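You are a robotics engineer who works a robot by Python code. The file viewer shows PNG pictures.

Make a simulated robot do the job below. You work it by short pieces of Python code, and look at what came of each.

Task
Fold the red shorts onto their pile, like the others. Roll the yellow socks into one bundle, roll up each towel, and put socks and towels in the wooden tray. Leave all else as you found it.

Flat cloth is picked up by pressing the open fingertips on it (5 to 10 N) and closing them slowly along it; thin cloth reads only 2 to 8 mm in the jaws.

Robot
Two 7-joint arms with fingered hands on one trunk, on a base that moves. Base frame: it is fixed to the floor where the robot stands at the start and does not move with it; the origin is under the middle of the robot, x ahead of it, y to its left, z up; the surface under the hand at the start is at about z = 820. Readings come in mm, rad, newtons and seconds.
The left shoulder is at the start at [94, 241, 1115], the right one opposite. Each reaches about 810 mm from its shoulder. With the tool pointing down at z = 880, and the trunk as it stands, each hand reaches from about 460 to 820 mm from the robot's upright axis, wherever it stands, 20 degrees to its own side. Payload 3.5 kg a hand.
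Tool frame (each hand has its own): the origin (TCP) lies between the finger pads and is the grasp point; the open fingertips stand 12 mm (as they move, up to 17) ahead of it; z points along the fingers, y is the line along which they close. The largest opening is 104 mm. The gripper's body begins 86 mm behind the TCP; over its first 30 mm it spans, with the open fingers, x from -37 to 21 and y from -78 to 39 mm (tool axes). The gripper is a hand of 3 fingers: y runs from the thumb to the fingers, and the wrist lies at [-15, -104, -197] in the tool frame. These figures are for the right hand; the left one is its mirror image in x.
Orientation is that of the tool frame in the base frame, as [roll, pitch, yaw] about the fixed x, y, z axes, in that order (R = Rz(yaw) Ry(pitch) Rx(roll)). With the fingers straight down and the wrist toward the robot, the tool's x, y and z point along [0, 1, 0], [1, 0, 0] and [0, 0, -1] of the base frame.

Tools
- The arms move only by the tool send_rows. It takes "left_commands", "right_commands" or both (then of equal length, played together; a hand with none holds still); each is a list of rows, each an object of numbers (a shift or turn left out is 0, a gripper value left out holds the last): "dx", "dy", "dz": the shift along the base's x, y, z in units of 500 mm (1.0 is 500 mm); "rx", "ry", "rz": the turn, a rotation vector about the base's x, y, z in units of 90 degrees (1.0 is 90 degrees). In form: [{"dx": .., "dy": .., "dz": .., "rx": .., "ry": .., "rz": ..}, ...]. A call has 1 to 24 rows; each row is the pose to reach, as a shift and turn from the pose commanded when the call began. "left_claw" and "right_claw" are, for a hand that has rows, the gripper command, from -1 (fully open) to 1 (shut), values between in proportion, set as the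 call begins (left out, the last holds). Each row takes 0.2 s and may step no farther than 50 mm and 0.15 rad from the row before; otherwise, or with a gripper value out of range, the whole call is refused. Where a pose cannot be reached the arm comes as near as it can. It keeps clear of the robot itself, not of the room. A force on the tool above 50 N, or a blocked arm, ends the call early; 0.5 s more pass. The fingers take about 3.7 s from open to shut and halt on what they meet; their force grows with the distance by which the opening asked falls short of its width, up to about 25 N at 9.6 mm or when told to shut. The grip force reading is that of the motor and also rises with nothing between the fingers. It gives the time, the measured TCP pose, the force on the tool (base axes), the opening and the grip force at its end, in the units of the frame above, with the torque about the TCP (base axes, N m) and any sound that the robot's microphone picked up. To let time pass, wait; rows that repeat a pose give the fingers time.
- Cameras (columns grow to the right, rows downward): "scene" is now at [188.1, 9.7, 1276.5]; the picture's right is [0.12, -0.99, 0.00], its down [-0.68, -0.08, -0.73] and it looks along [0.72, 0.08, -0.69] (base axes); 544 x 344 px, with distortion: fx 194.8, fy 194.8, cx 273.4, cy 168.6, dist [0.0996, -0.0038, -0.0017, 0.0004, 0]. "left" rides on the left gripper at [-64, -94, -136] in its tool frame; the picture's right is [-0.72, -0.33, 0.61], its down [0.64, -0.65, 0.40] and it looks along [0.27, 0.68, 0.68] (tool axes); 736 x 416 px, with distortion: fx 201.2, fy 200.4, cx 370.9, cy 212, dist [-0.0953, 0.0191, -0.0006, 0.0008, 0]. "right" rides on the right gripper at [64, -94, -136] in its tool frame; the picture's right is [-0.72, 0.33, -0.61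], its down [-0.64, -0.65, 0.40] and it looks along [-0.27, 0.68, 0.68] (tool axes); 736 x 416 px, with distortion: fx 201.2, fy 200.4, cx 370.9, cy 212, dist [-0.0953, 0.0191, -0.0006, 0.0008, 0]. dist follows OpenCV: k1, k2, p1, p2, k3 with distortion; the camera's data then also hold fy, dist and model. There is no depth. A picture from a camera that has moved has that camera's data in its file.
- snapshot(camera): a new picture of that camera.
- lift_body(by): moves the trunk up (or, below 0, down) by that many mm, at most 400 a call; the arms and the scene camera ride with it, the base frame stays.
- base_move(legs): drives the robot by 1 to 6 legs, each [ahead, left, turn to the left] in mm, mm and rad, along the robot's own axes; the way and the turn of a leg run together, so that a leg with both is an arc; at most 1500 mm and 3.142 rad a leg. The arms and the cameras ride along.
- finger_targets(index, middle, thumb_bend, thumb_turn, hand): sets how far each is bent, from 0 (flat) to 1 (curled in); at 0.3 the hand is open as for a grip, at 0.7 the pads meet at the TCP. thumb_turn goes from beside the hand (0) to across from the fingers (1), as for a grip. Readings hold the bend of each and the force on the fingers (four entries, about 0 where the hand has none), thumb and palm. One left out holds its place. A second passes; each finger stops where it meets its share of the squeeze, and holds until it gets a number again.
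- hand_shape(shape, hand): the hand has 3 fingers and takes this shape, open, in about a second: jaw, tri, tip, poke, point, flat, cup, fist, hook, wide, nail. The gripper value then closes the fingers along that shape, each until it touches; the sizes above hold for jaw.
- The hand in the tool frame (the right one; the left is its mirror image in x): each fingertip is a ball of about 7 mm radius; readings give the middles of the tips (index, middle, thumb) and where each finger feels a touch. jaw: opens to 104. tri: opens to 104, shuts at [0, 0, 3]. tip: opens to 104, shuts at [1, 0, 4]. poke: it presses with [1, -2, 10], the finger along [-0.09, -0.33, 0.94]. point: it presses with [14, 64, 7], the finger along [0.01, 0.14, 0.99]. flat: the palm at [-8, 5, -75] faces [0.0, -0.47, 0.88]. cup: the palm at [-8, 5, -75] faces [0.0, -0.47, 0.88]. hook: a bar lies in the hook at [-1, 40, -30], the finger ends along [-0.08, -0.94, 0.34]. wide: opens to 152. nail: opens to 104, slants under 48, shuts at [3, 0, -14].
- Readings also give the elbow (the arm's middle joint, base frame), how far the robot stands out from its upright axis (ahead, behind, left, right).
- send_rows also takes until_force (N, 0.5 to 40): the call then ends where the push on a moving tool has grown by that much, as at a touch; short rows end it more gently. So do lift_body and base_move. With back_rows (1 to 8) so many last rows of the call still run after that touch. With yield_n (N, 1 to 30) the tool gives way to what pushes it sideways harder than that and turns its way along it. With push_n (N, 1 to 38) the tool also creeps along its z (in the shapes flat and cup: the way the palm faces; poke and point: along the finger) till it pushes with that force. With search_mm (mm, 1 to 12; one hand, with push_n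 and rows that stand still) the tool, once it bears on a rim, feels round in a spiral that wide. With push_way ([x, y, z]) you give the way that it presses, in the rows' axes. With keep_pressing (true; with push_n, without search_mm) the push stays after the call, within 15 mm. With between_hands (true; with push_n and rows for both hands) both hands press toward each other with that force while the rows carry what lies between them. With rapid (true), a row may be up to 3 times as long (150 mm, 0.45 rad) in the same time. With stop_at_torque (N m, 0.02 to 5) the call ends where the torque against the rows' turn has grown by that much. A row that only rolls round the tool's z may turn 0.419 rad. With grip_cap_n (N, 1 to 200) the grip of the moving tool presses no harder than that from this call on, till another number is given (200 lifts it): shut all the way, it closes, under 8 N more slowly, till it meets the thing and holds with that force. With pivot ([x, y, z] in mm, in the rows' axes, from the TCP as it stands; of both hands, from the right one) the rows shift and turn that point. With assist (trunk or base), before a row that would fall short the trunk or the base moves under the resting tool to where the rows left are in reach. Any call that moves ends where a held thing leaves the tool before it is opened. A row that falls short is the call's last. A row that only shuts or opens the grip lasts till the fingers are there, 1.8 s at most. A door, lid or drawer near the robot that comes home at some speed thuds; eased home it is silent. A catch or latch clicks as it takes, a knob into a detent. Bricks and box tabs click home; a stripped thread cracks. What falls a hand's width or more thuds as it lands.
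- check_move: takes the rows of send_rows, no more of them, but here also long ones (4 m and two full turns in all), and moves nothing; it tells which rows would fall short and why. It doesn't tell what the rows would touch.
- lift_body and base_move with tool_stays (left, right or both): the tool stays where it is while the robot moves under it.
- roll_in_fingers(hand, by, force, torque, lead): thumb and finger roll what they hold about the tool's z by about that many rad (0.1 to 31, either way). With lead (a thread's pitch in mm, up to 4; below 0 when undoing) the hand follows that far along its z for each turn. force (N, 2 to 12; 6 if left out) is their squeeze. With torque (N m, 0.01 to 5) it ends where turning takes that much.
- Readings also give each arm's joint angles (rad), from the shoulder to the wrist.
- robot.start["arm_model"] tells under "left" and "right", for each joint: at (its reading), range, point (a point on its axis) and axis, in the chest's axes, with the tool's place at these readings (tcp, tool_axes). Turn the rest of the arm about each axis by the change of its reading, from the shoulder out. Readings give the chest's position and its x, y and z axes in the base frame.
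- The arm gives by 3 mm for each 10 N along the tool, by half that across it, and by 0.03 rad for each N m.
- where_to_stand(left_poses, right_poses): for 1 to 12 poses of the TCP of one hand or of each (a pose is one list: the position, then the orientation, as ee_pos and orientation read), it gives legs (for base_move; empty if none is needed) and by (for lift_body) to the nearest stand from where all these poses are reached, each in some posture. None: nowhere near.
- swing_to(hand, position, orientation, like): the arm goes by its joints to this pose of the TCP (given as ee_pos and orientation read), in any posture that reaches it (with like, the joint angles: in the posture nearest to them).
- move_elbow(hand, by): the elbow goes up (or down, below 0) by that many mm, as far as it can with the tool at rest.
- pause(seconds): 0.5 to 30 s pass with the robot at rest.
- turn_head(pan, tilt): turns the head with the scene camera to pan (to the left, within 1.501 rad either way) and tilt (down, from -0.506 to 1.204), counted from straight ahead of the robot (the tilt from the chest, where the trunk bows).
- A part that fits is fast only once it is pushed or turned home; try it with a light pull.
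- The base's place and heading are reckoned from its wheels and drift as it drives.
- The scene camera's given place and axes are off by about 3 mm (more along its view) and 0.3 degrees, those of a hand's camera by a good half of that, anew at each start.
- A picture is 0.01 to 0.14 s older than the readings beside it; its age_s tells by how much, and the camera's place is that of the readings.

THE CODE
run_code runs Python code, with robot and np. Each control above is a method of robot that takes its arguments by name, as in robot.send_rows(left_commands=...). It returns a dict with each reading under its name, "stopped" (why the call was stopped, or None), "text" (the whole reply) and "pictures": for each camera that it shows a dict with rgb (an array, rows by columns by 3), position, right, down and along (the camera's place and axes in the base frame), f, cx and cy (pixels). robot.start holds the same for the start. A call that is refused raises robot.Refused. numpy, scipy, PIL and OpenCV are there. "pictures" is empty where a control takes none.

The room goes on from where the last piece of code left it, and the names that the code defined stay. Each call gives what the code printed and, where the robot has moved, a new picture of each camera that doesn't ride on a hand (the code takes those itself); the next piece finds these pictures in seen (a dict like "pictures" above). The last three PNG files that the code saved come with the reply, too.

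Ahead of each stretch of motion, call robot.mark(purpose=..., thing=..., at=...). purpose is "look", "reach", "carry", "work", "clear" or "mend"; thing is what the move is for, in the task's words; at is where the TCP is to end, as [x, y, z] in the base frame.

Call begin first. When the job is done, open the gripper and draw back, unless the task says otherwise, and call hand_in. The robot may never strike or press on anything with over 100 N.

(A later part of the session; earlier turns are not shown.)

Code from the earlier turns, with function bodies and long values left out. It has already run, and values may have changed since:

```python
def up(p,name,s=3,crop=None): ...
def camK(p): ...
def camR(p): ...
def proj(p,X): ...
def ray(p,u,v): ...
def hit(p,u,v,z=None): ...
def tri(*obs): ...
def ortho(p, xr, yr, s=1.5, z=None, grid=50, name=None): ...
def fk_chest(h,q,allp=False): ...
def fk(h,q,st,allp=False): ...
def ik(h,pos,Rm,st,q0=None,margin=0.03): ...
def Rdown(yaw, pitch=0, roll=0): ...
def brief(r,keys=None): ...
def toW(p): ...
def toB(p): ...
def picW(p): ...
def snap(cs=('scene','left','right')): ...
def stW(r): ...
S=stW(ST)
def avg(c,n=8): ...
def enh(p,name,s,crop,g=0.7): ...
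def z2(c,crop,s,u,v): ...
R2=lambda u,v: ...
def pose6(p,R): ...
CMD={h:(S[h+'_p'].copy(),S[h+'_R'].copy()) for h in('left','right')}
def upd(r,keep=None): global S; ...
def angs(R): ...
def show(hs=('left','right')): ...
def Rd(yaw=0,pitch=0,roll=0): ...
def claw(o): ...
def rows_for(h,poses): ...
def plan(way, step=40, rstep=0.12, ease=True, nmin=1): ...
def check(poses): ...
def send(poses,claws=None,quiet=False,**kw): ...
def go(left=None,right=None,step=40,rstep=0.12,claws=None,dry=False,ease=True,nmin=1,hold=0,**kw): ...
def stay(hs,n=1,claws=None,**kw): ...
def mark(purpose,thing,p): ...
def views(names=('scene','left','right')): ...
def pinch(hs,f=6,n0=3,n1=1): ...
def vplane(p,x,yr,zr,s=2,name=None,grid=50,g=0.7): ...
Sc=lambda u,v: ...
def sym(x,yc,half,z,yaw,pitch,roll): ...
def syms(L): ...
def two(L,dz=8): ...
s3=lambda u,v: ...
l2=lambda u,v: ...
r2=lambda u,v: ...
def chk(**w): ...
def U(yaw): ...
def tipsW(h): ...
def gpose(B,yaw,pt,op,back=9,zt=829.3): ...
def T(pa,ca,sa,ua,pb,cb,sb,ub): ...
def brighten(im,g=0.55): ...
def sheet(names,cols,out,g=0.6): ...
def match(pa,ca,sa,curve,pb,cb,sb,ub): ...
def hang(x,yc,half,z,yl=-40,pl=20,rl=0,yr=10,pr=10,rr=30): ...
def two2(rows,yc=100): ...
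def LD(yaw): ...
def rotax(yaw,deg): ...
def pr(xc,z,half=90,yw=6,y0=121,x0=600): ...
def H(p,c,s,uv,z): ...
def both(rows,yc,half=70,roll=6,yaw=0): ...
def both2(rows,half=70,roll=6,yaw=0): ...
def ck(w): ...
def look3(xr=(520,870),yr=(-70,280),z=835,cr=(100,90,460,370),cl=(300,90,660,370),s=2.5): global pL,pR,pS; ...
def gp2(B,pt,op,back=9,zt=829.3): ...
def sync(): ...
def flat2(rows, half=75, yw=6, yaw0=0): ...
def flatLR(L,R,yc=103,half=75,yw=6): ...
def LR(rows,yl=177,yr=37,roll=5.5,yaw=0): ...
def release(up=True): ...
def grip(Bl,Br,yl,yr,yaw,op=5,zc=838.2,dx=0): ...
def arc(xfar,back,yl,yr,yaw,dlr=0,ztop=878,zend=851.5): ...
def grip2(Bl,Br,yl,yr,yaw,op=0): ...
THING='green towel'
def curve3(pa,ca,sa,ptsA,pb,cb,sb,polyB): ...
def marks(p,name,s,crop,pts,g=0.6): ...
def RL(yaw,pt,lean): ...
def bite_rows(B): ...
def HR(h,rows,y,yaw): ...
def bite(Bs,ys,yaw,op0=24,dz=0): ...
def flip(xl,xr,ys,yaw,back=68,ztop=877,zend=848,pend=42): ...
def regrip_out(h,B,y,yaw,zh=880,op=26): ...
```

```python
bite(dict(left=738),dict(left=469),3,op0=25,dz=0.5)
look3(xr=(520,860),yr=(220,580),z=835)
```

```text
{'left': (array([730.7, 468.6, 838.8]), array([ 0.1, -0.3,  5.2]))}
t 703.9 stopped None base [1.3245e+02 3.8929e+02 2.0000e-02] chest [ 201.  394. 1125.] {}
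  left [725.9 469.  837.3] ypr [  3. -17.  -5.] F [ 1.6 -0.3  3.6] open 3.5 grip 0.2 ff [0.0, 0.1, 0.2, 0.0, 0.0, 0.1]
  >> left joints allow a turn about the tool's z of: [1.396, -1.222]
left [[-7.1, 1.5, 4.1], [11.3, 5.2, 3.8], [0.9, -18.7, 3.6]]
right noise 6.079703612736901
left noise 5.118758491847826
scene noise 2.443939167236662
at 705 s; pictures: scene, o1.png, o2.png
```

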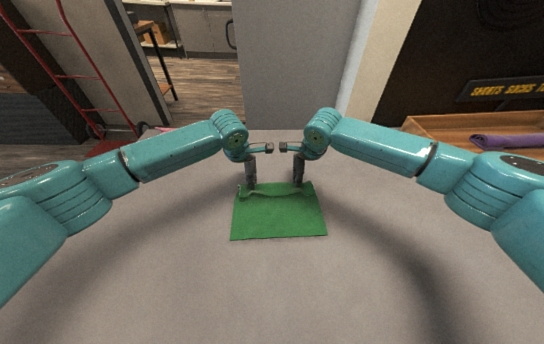

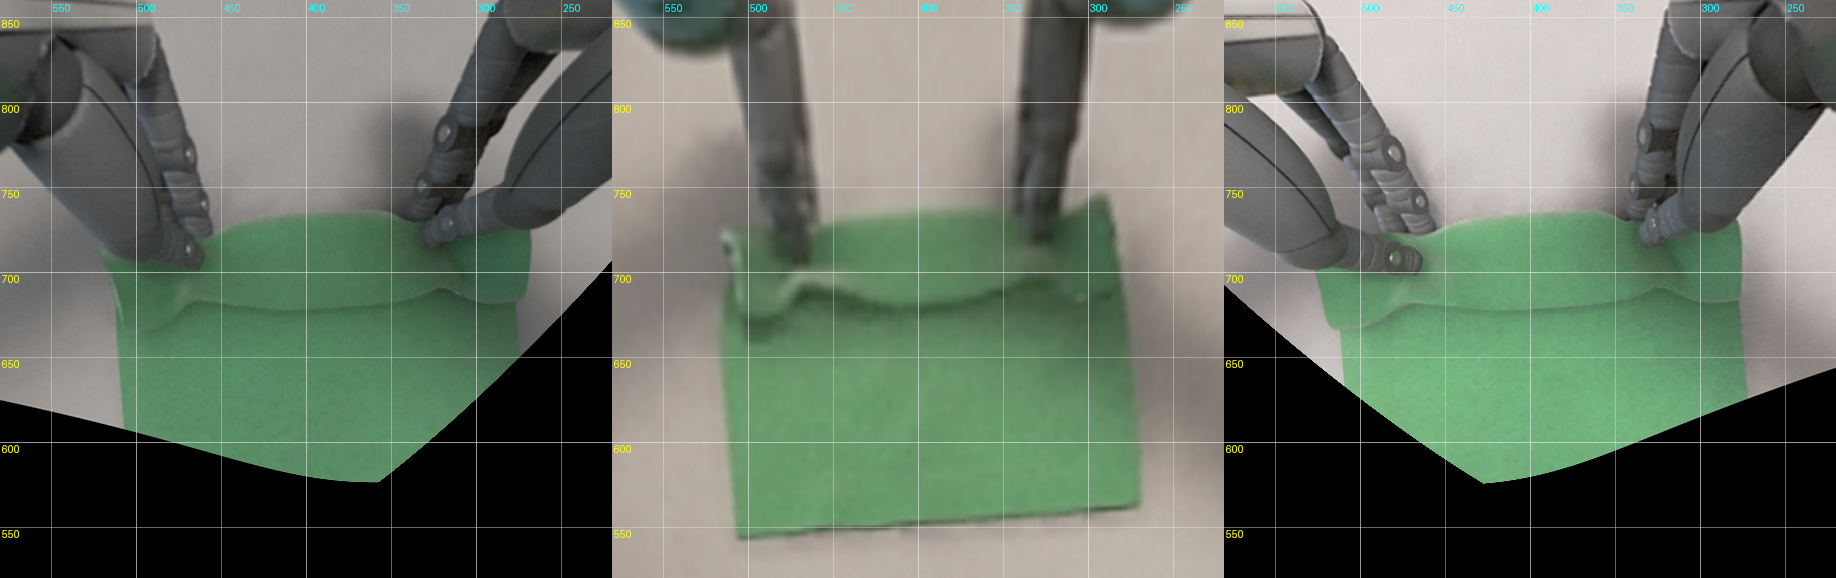

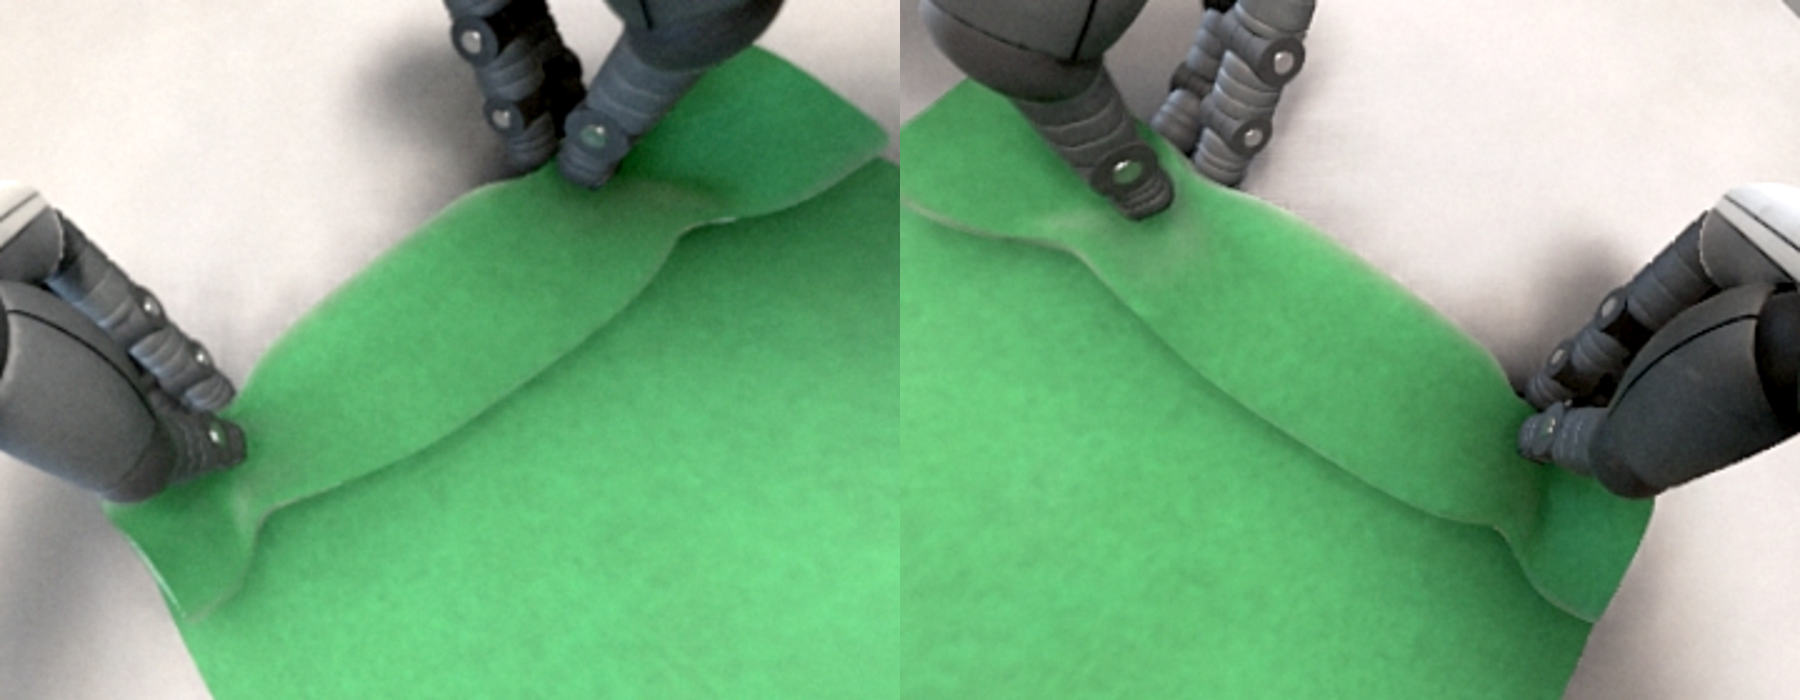

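```python
ys=dict(left=469,right=329)
flip(748,757,ys,3,back=70,ztop=879,zend=849)
look3(xr=(520,860),yr=(220,580),z=835)
```

```text
t 708.1 stopped None base [1.3245e+02 3.8929e+02 2.0000e-02] chest [ 201.  393. 1126.] {}
  left [677.  465.5 850.5] ypr [ 3. 42. -6.] F [ 0.8 -2.   2.6] open 0.0 grip 25.3 ff [0.0, 0.1, 0.0, 0.0, 0.0, 0.0]
  right [686.7 326.  847.8] ypr [ 3. 42.  5.] F [ 2.6 -0.4  3.8] open 0.0 grip 25.3 ff [0.0, 0.0, 0.0, 0.0, 0.0, 0.0]
  >> left joints allow a turn about the tool's z of: [2.094, -1.745]
  >> right joints allow a turn about the tool's z of: [1.92, -5.934]
left [[-7.1, 1.5, 4.1], [12.2, 0.7, 4.4], [-1.2, -12.2, 2.7]]
right [[5.9, -0.3, 3.5], [-11.2, 1.0, 5.3], [0.1, -11.5, 2.4]]
right noise 4.696680993938127
left noise 3.973111325947603
scene noise 2.444482444140447
at 708 s; pictures: scene, o1.png, o2.png
```

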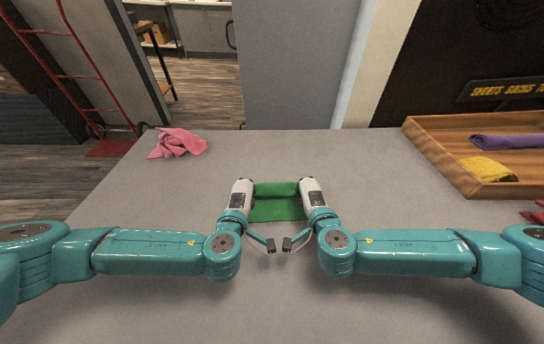

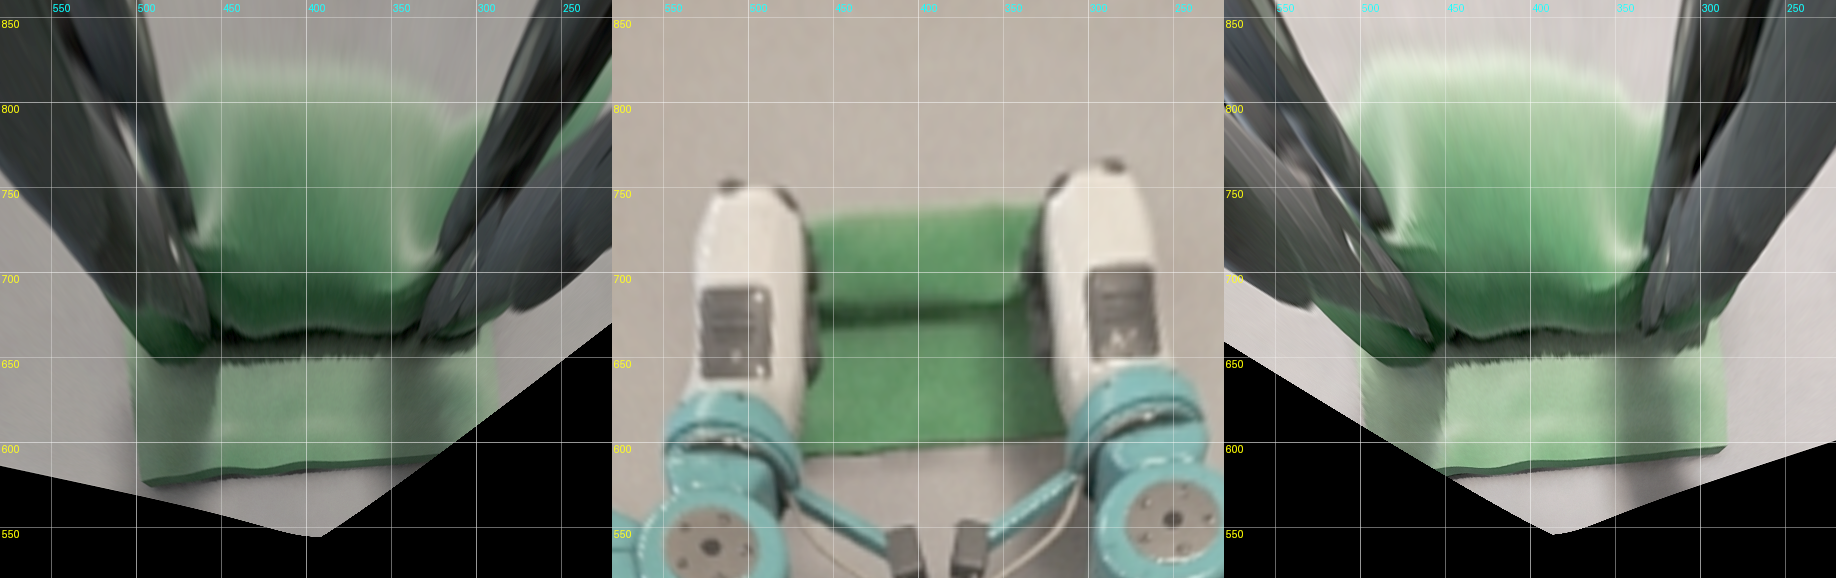

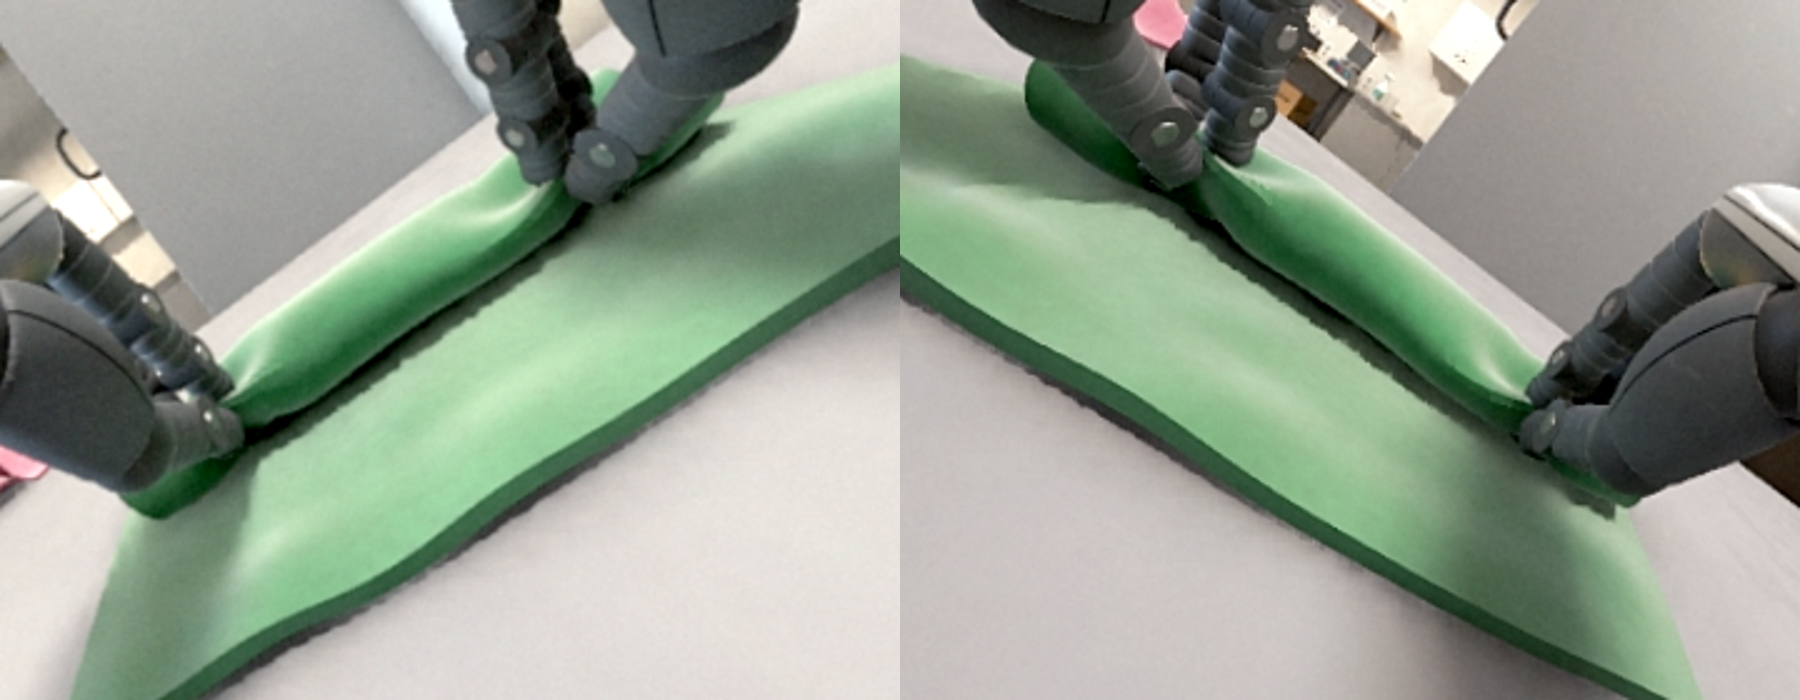

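```python
regrip_out('right',732,330,3,zh=882,op=27)
look3(xr=(520,860),yr=(220,580),z=837)
```

```text
t 712.2 stopped None base [1.3245e+02 3.8929e+02 2.0000e-02] chest [ 201.  393. 1126.] {}
  right [726.4 330.4 881. ] ypr [ 3. -8.  6.] F [-0.4  0.5  0.2] open 26.4 grip 0.0 ff [0.1, 0.0, 0.1, 0.0, 0.0, 0.1]
  >> right joints allow a turn about the tool's z of: [1.571, -1.745]
right noise 3.031417659559643
left noise 1.7856505190914158
scene noise 2.443358484382125
at 712 s; pictures: scene, o1.png, o2.png
```

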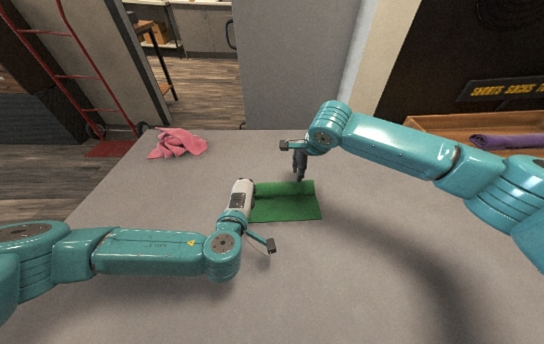

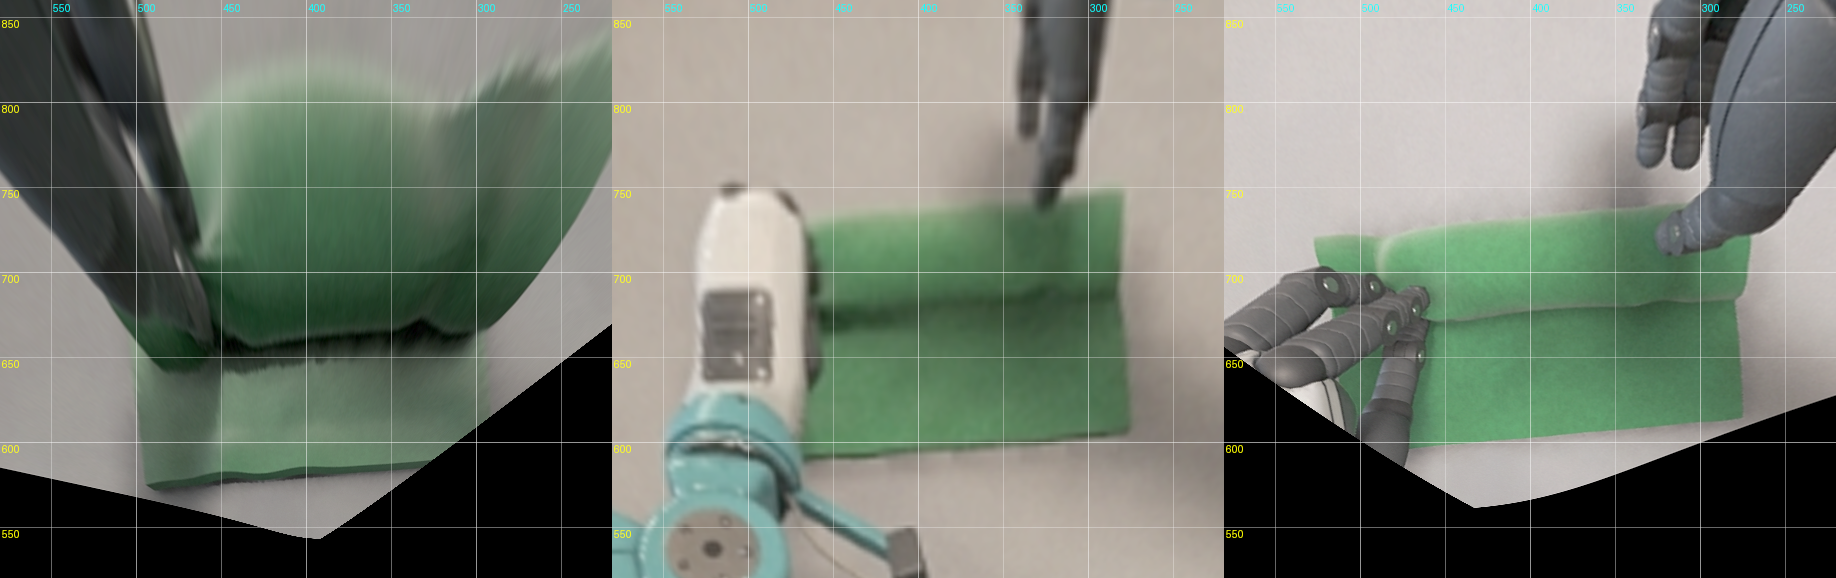

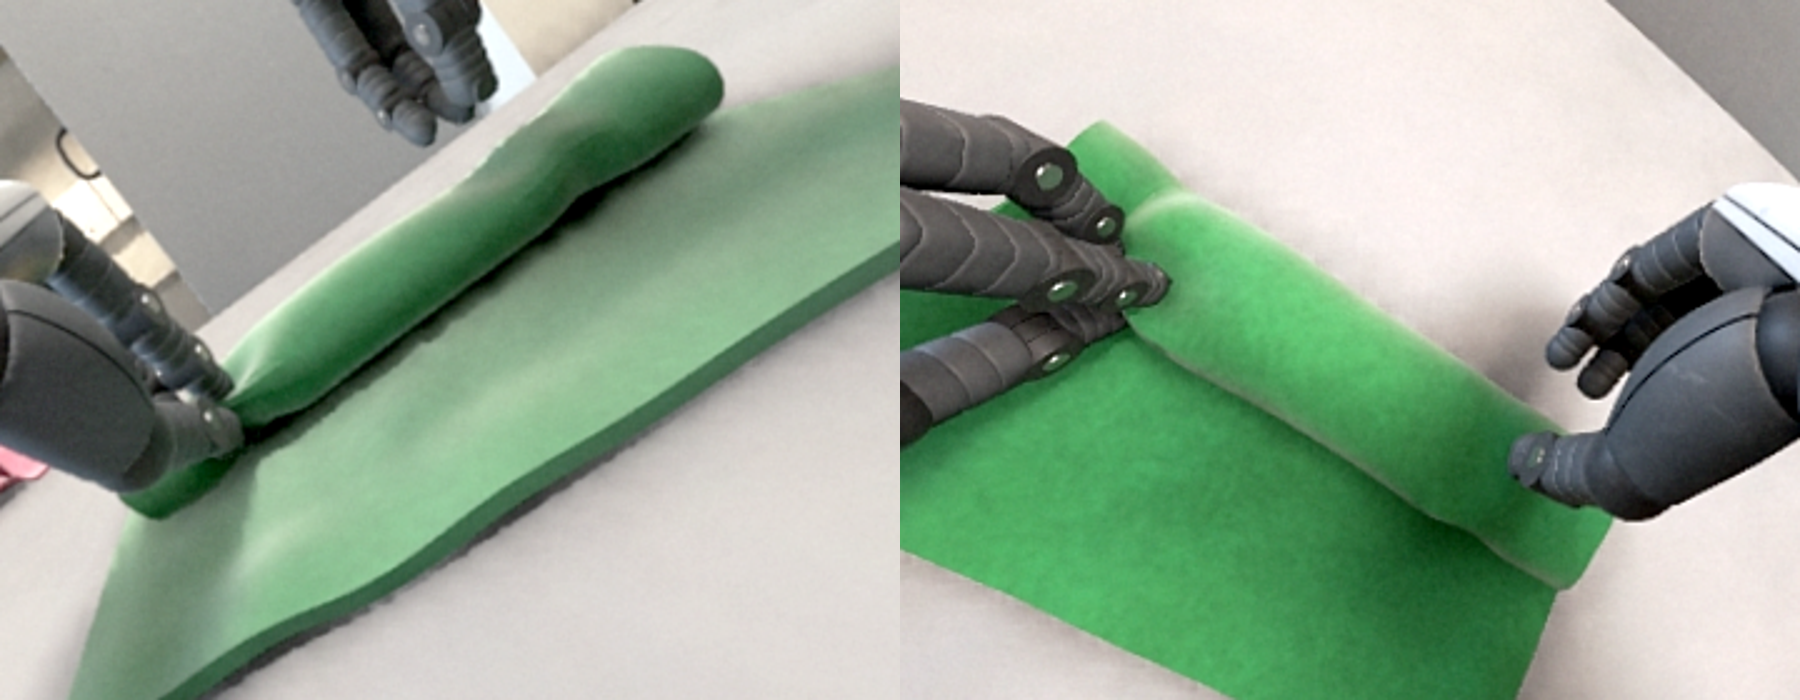

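```python
bite(dict(right=736),dict(right=330),4,op0=28,dz=1.2)
look3(xr=(520,860),yr=(220,580),z=837)
```

```text
{'right': (array([728.8, 330.3, 841.4]), array([-0.3, -0.5,  8.7]))}
t 715.3 stopped None base [1.3245e+02 3.8929e+02 2.0000e-02] chest [ 201.  394. 1126.] {}
  right [723.8 330.  839.7] ypr [  4. -17.   5.] F [1.  0.5 5.8] open 2.9 grip 8.8 ff [0.0, 0.1, 0.0, 0.0, 0.0, 0.0]
  >> right joints allow a turn about the tool's z of: [1.222, -1.396]
right [[6.9, 3.9, 3.8], [-11.0, 4.2, 5.0], [-0.3, -21.6, 3.8]]
right noise 3.594901842948718
left noise 1.7838193283166108
scene noise 2.440325039899681
at 716 s; pictures: scene, o1.png, o2.png
```

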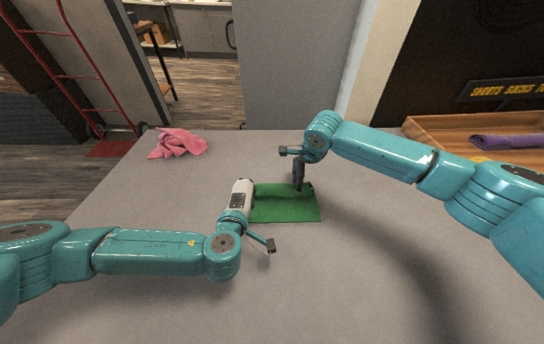

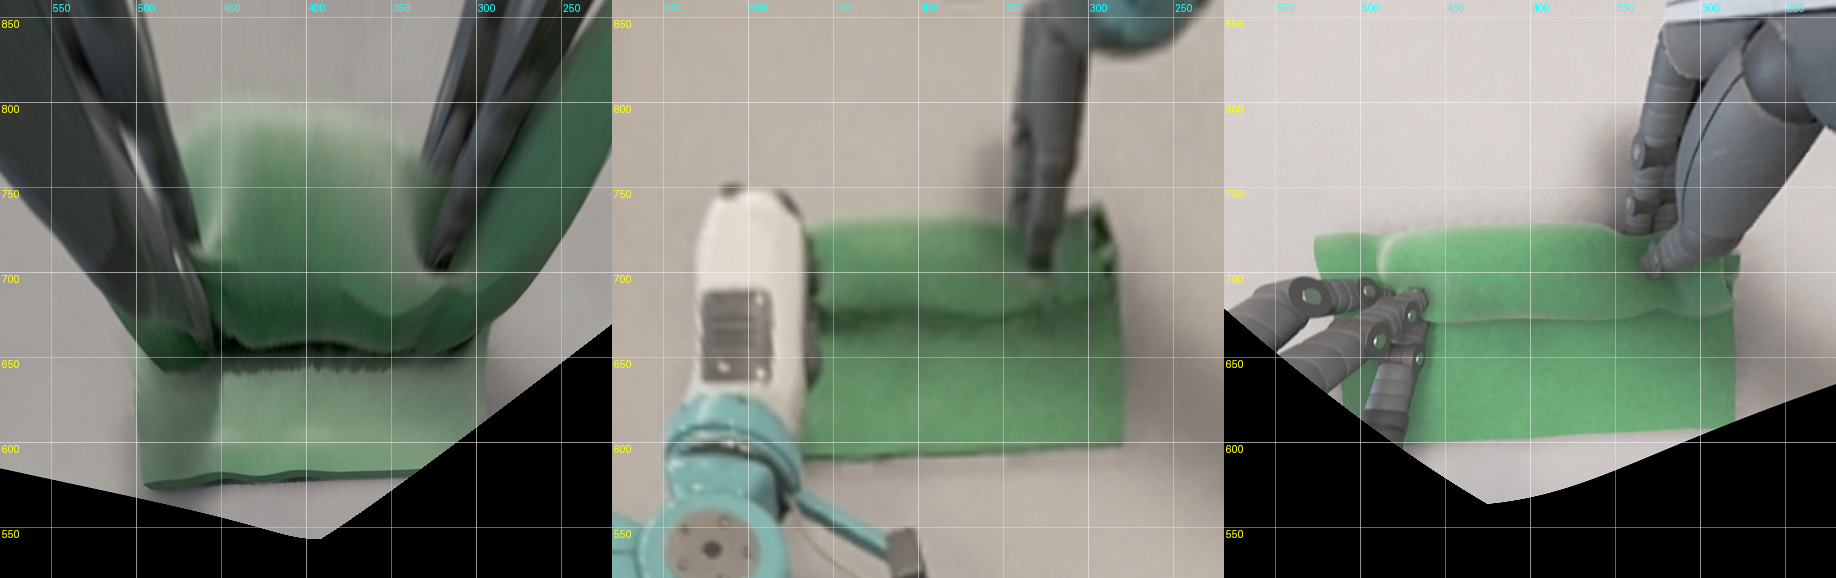

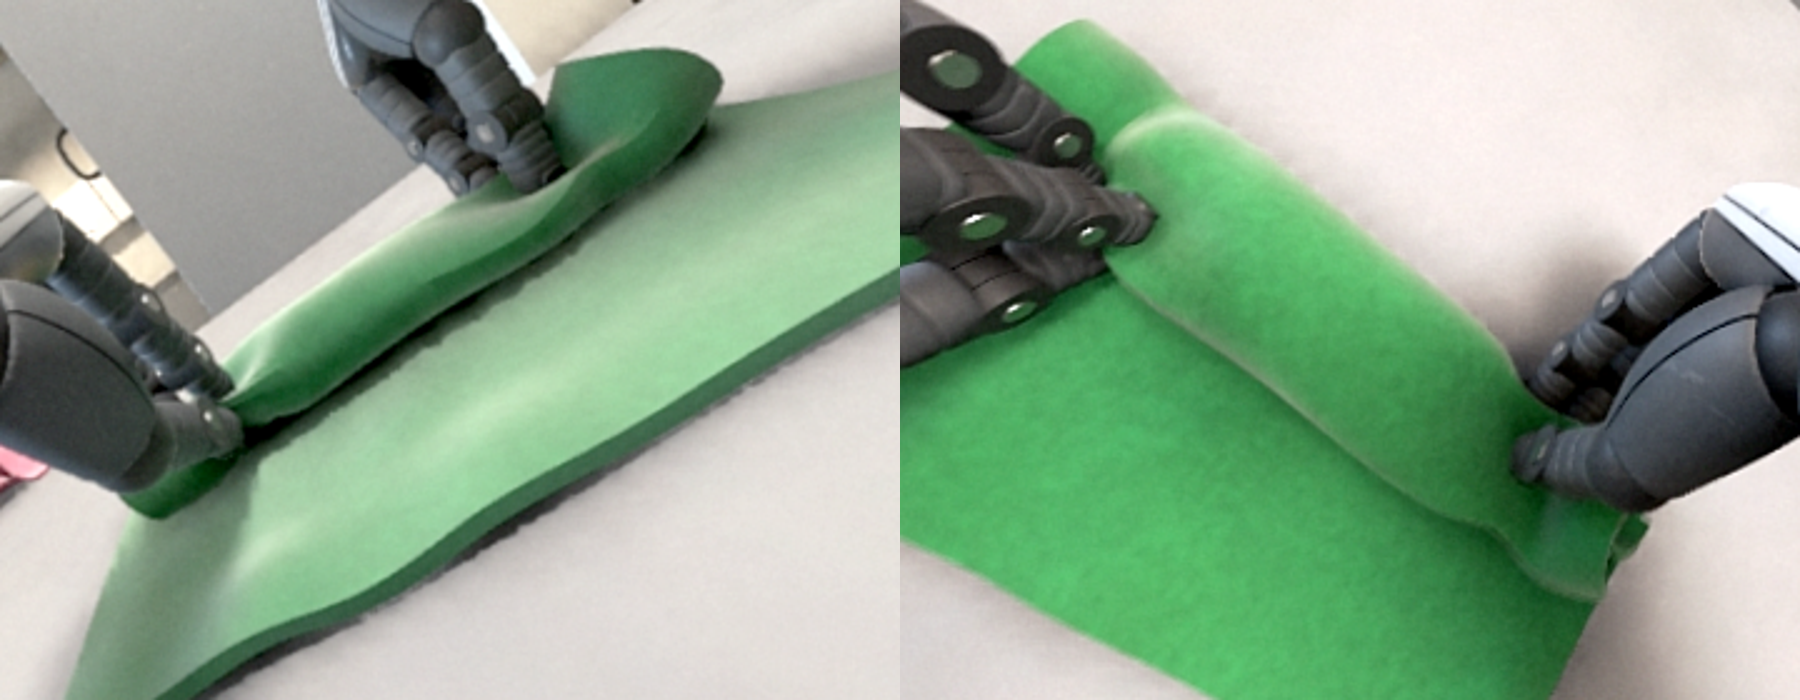

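```python
regrip_out('left',727,470,3,zh=882,op=28)
look3(xr=(520,860),yr=(220,580),z=837)
show(); print(S['right_fingertips'])
```

```text
t 719.9 stopped None base [1.3245e+02 3.8929e+02 2.0000e-02] chest [ 201.  394. 1126.] {}
  left [721.7 470.  879.8] ypr [ 3. -8. -5.] F [-0.  -0.4  0.7] open 26.0 grip 0.2 ff [0.1, 0.0, 0.1, 0.0, 0.1, 0.1]
  >> left joints allow a turn about the tool's z of: [1.92, -1.571]
right noise 5.08977189590301
left noise 1.8784685932274248
scene noise 2.4502091170770632
t 719.9 stopped None base [1.3245e+02 3.8929e+02 2.0000e-02] chest [ 201.  394. 1126.] {}
  left [721.7 470.  879.8] ypr [ 3. -8. -5.] F [-0.  -0.4  0.7] open 26.0 grip 0.2 ff [0.1, 0.0, 0.1, 0.0, 0.1, 0.1]
  right [723.4 330.4 840.3] ypr [  4. -17.   5.] F [-0.2  0.4  7. ] open 0.0 grip 24.8 ff [0.1, 0.0, 0.0, 0.0, 0.0, 0.0]
  >> left joints allow a turn about the tool's z of: [1.92, -1.571]
[[7.6, -0.5, 2.6], [-12.2, 1.3, 4.5], [-0.4, -18.0, 4.5]]
at 720 s; pictures: scene, o1.png, o2.png
```

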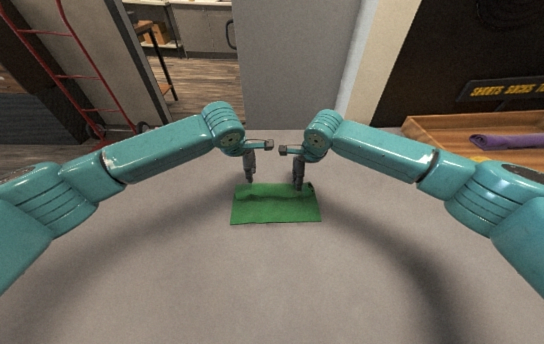

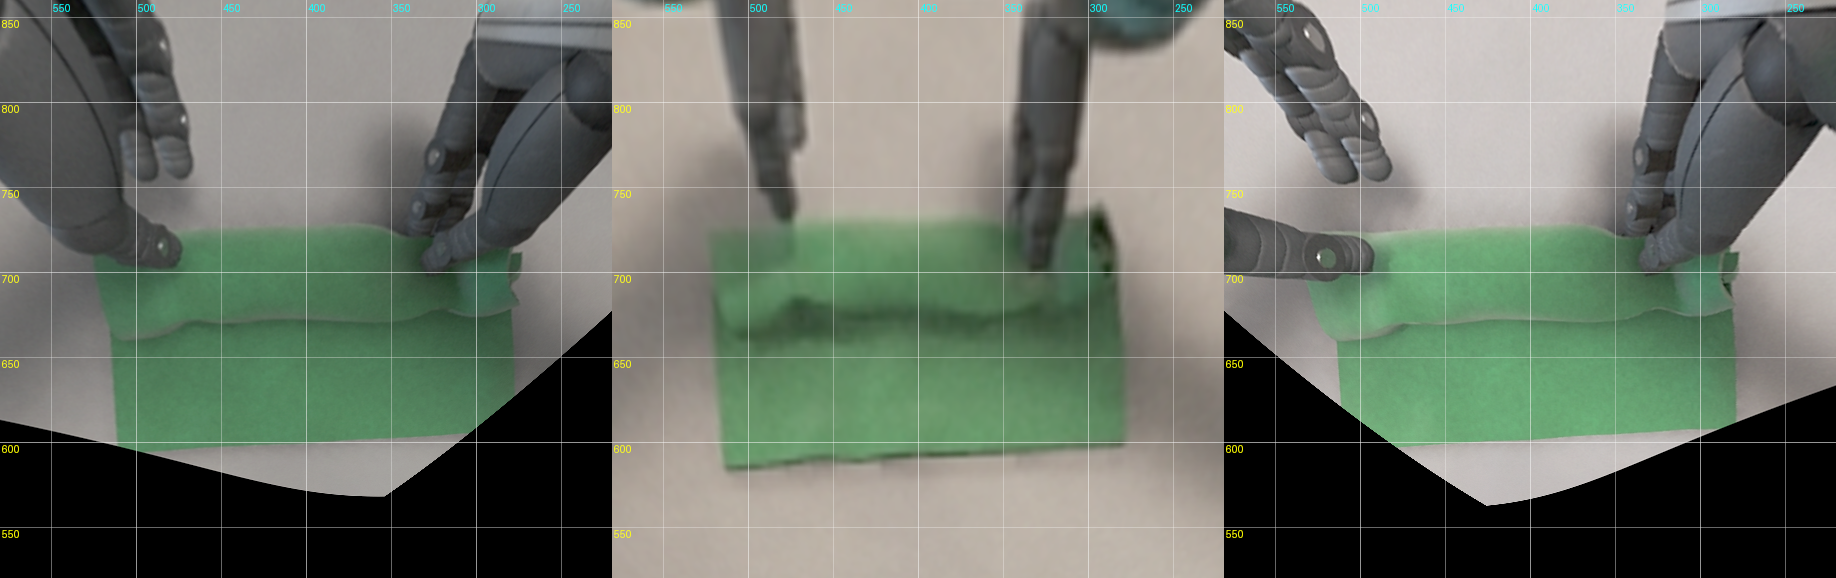

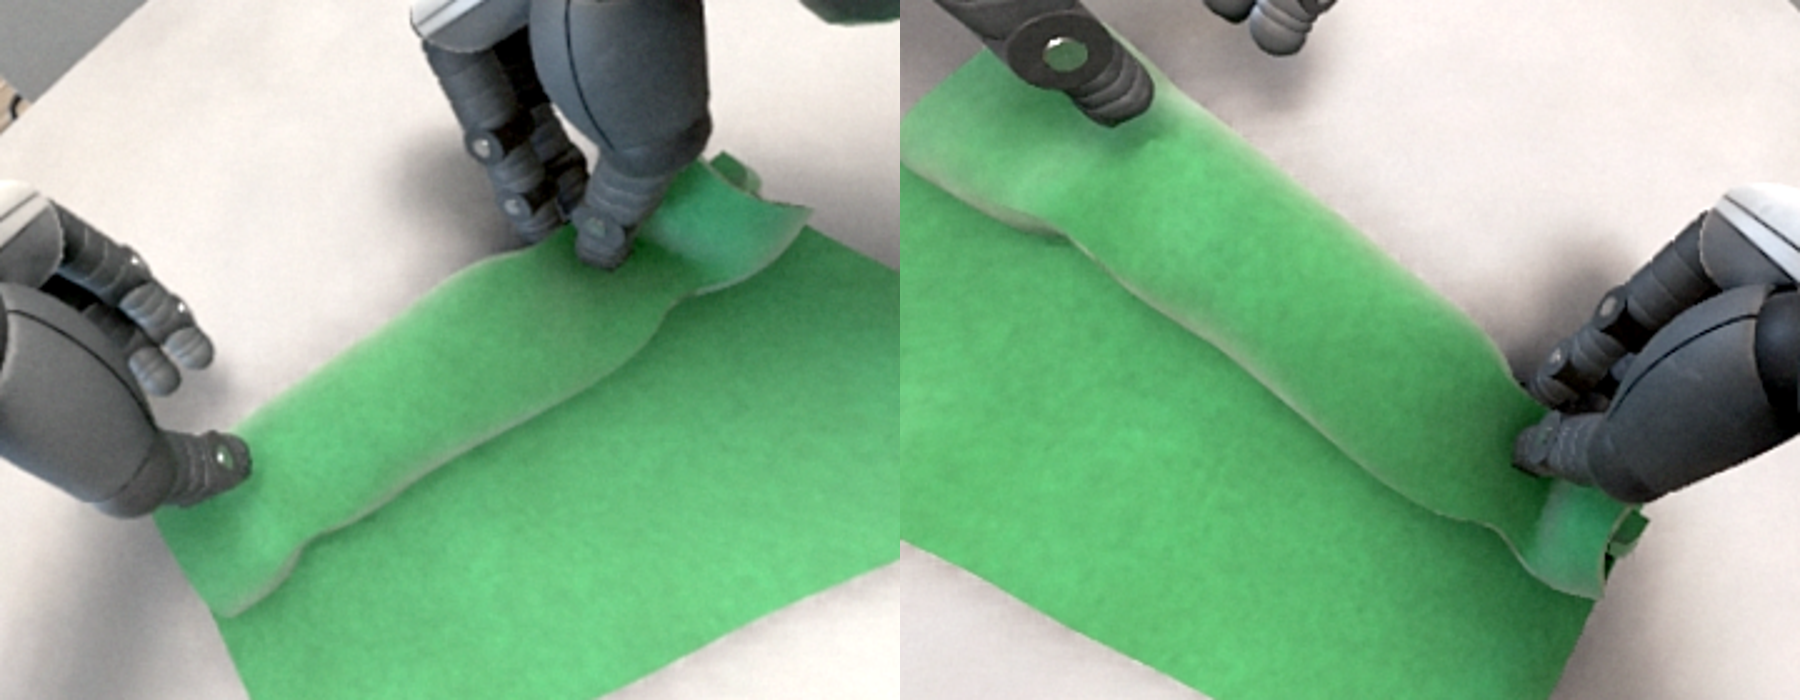

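```python
bite(dict(left=724),dict(left=470),3,op0=28,dz=1.2)
look3(xr=(520,860),yr=(220,580),z=837)
```

```text
{'left': (array([717.3, 470.4, 840.7]), array([-0. ,  0.1,  8.7]))}
t 722.7 stopped None base [1.3245e+02 3.8929e+02 2.0000e-02] chest [ 201.  394. 1126.] {}
  left [711.8 470.2 838.2] ypr [  3. -17.  -6.] F [ 1.3 -0.7  4.4] open 4.4 grip 12.7 ff [0.1, 0.0, 0.0, 0.1, 0.0, 0.1]
  >> left joints allow a turn about the tool's z of: [1.571, -1.222]
left [[-5.4, 2.5, 4.1], [11.9, 4.7, 5.0], [0.2, -21.5, 3.9]]
right noise 18.229963593924193
left noise 2.1628573108277593
scene noise 2.4370992219562244
at 723 s; pictures: scene, o1.png, o2.png
```

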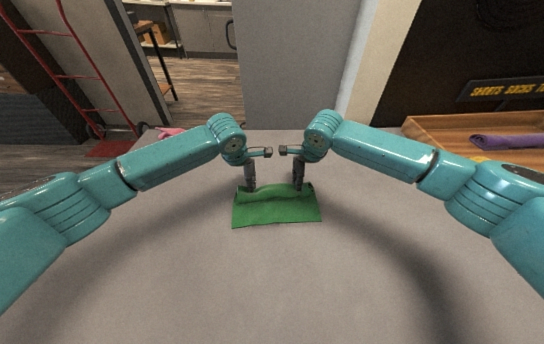

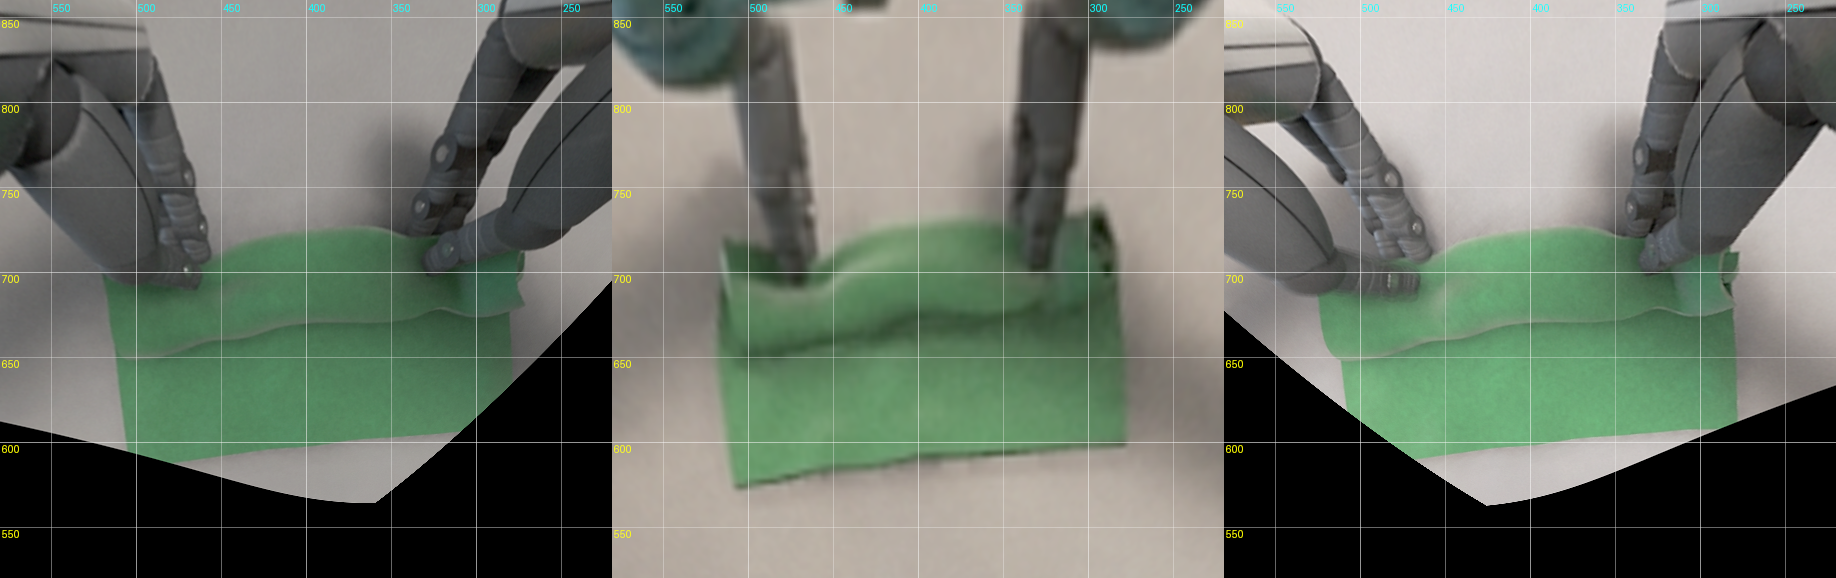

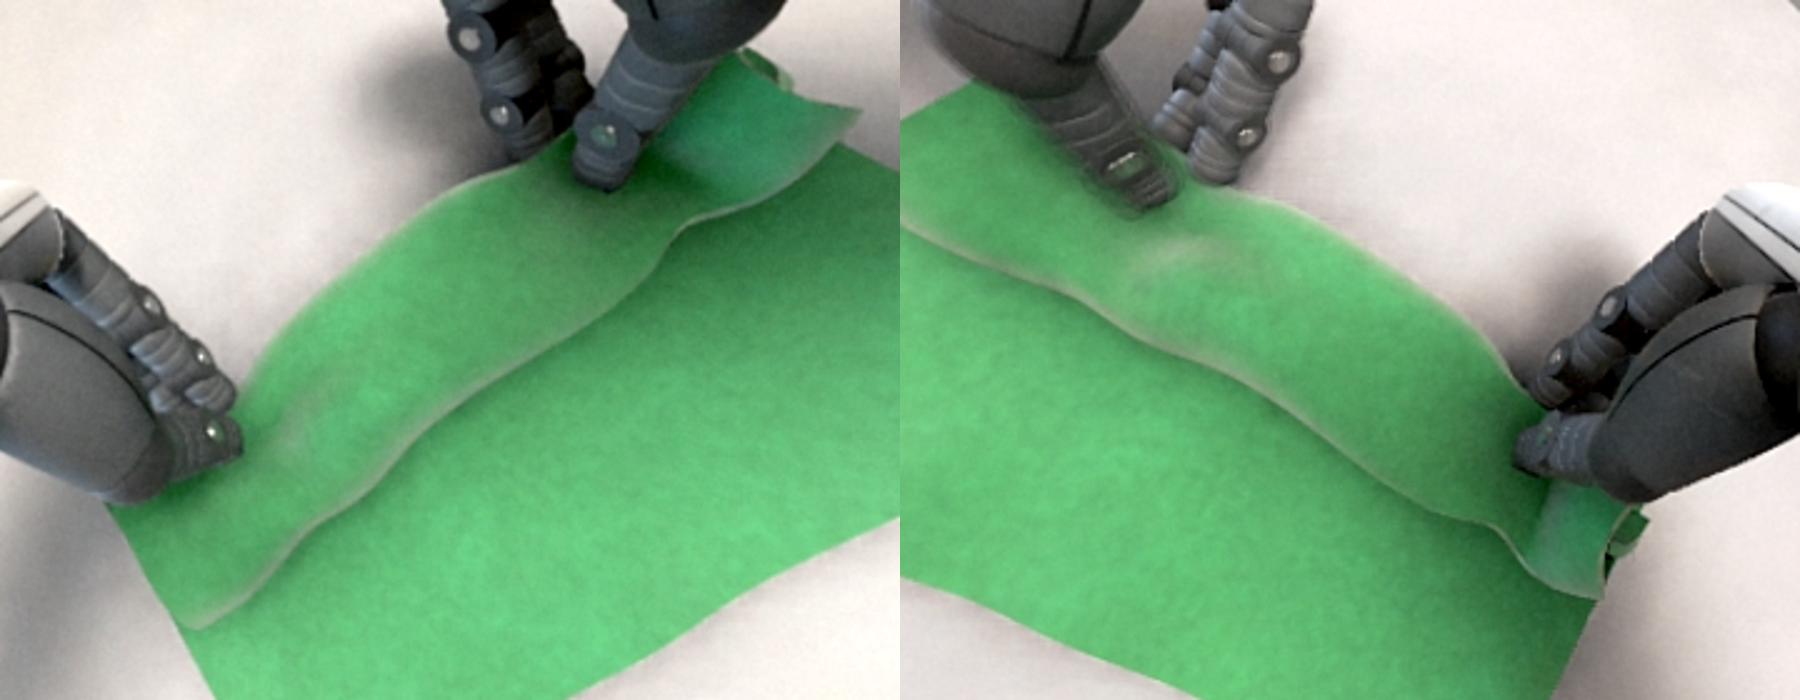

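```python
sync()
w={'left':HR('left',[(714,856,-12)],470,3)+HR('left',[(724,895,6)],470,1.5),
   'right':HR('right',[(725,857,-12)],330,3)+HR('right',[(729,895,6)],330,1.5)}
print(ck(w))
mark('carry',THING,[735,470,1035])
go(**w,step=16)
print(S['left_fingertips'],S['right_fingertips'])
look3(xr=(520,860),yr=(220,580),z=837)
```

```text
every row is in reach
t 724.9 stopped None base [1.3245e+02 3.8929e+02 2.0000e-02] chest [ 202.  393. 1124.] {}
  left [723.5 470.5 892.7] ypr [ 2.  6. -5.] F [ 1.  -0.5 -1.2] open 0.0 grip 25.8 ff [0.0, 0.0, 0.1, 0.0, 0.0, 0.0]
  right [728.9 329.  891.7] ypr [2. 6. 5.] F [-0.1 -0.  -0.4] open 0.0 grip 25.0 ff [0.0, 0.1, 0.0, 0.0, 0.1, 0.1]
  >> left joints allow a turn about the tool's z of: [2.269, -2.094]
  >> right joints allow a turn about the tool's z of: [2.094, -2.269]
[[-6.8, -0.5, 2.9], [9.3, -0.5, 4.3], [-0.3, -12.9, 3.0]] [[5.9, 1.1, 4.7], [-11.3, 1.8, 5.5], [-0.9, -16.2, 4.1]]
right noise 4.30573591659699
left noise 9.989619260381827
scene noise 2.4475871380528957
at 725 s; pictures: scene, o1.png, o2.png
```

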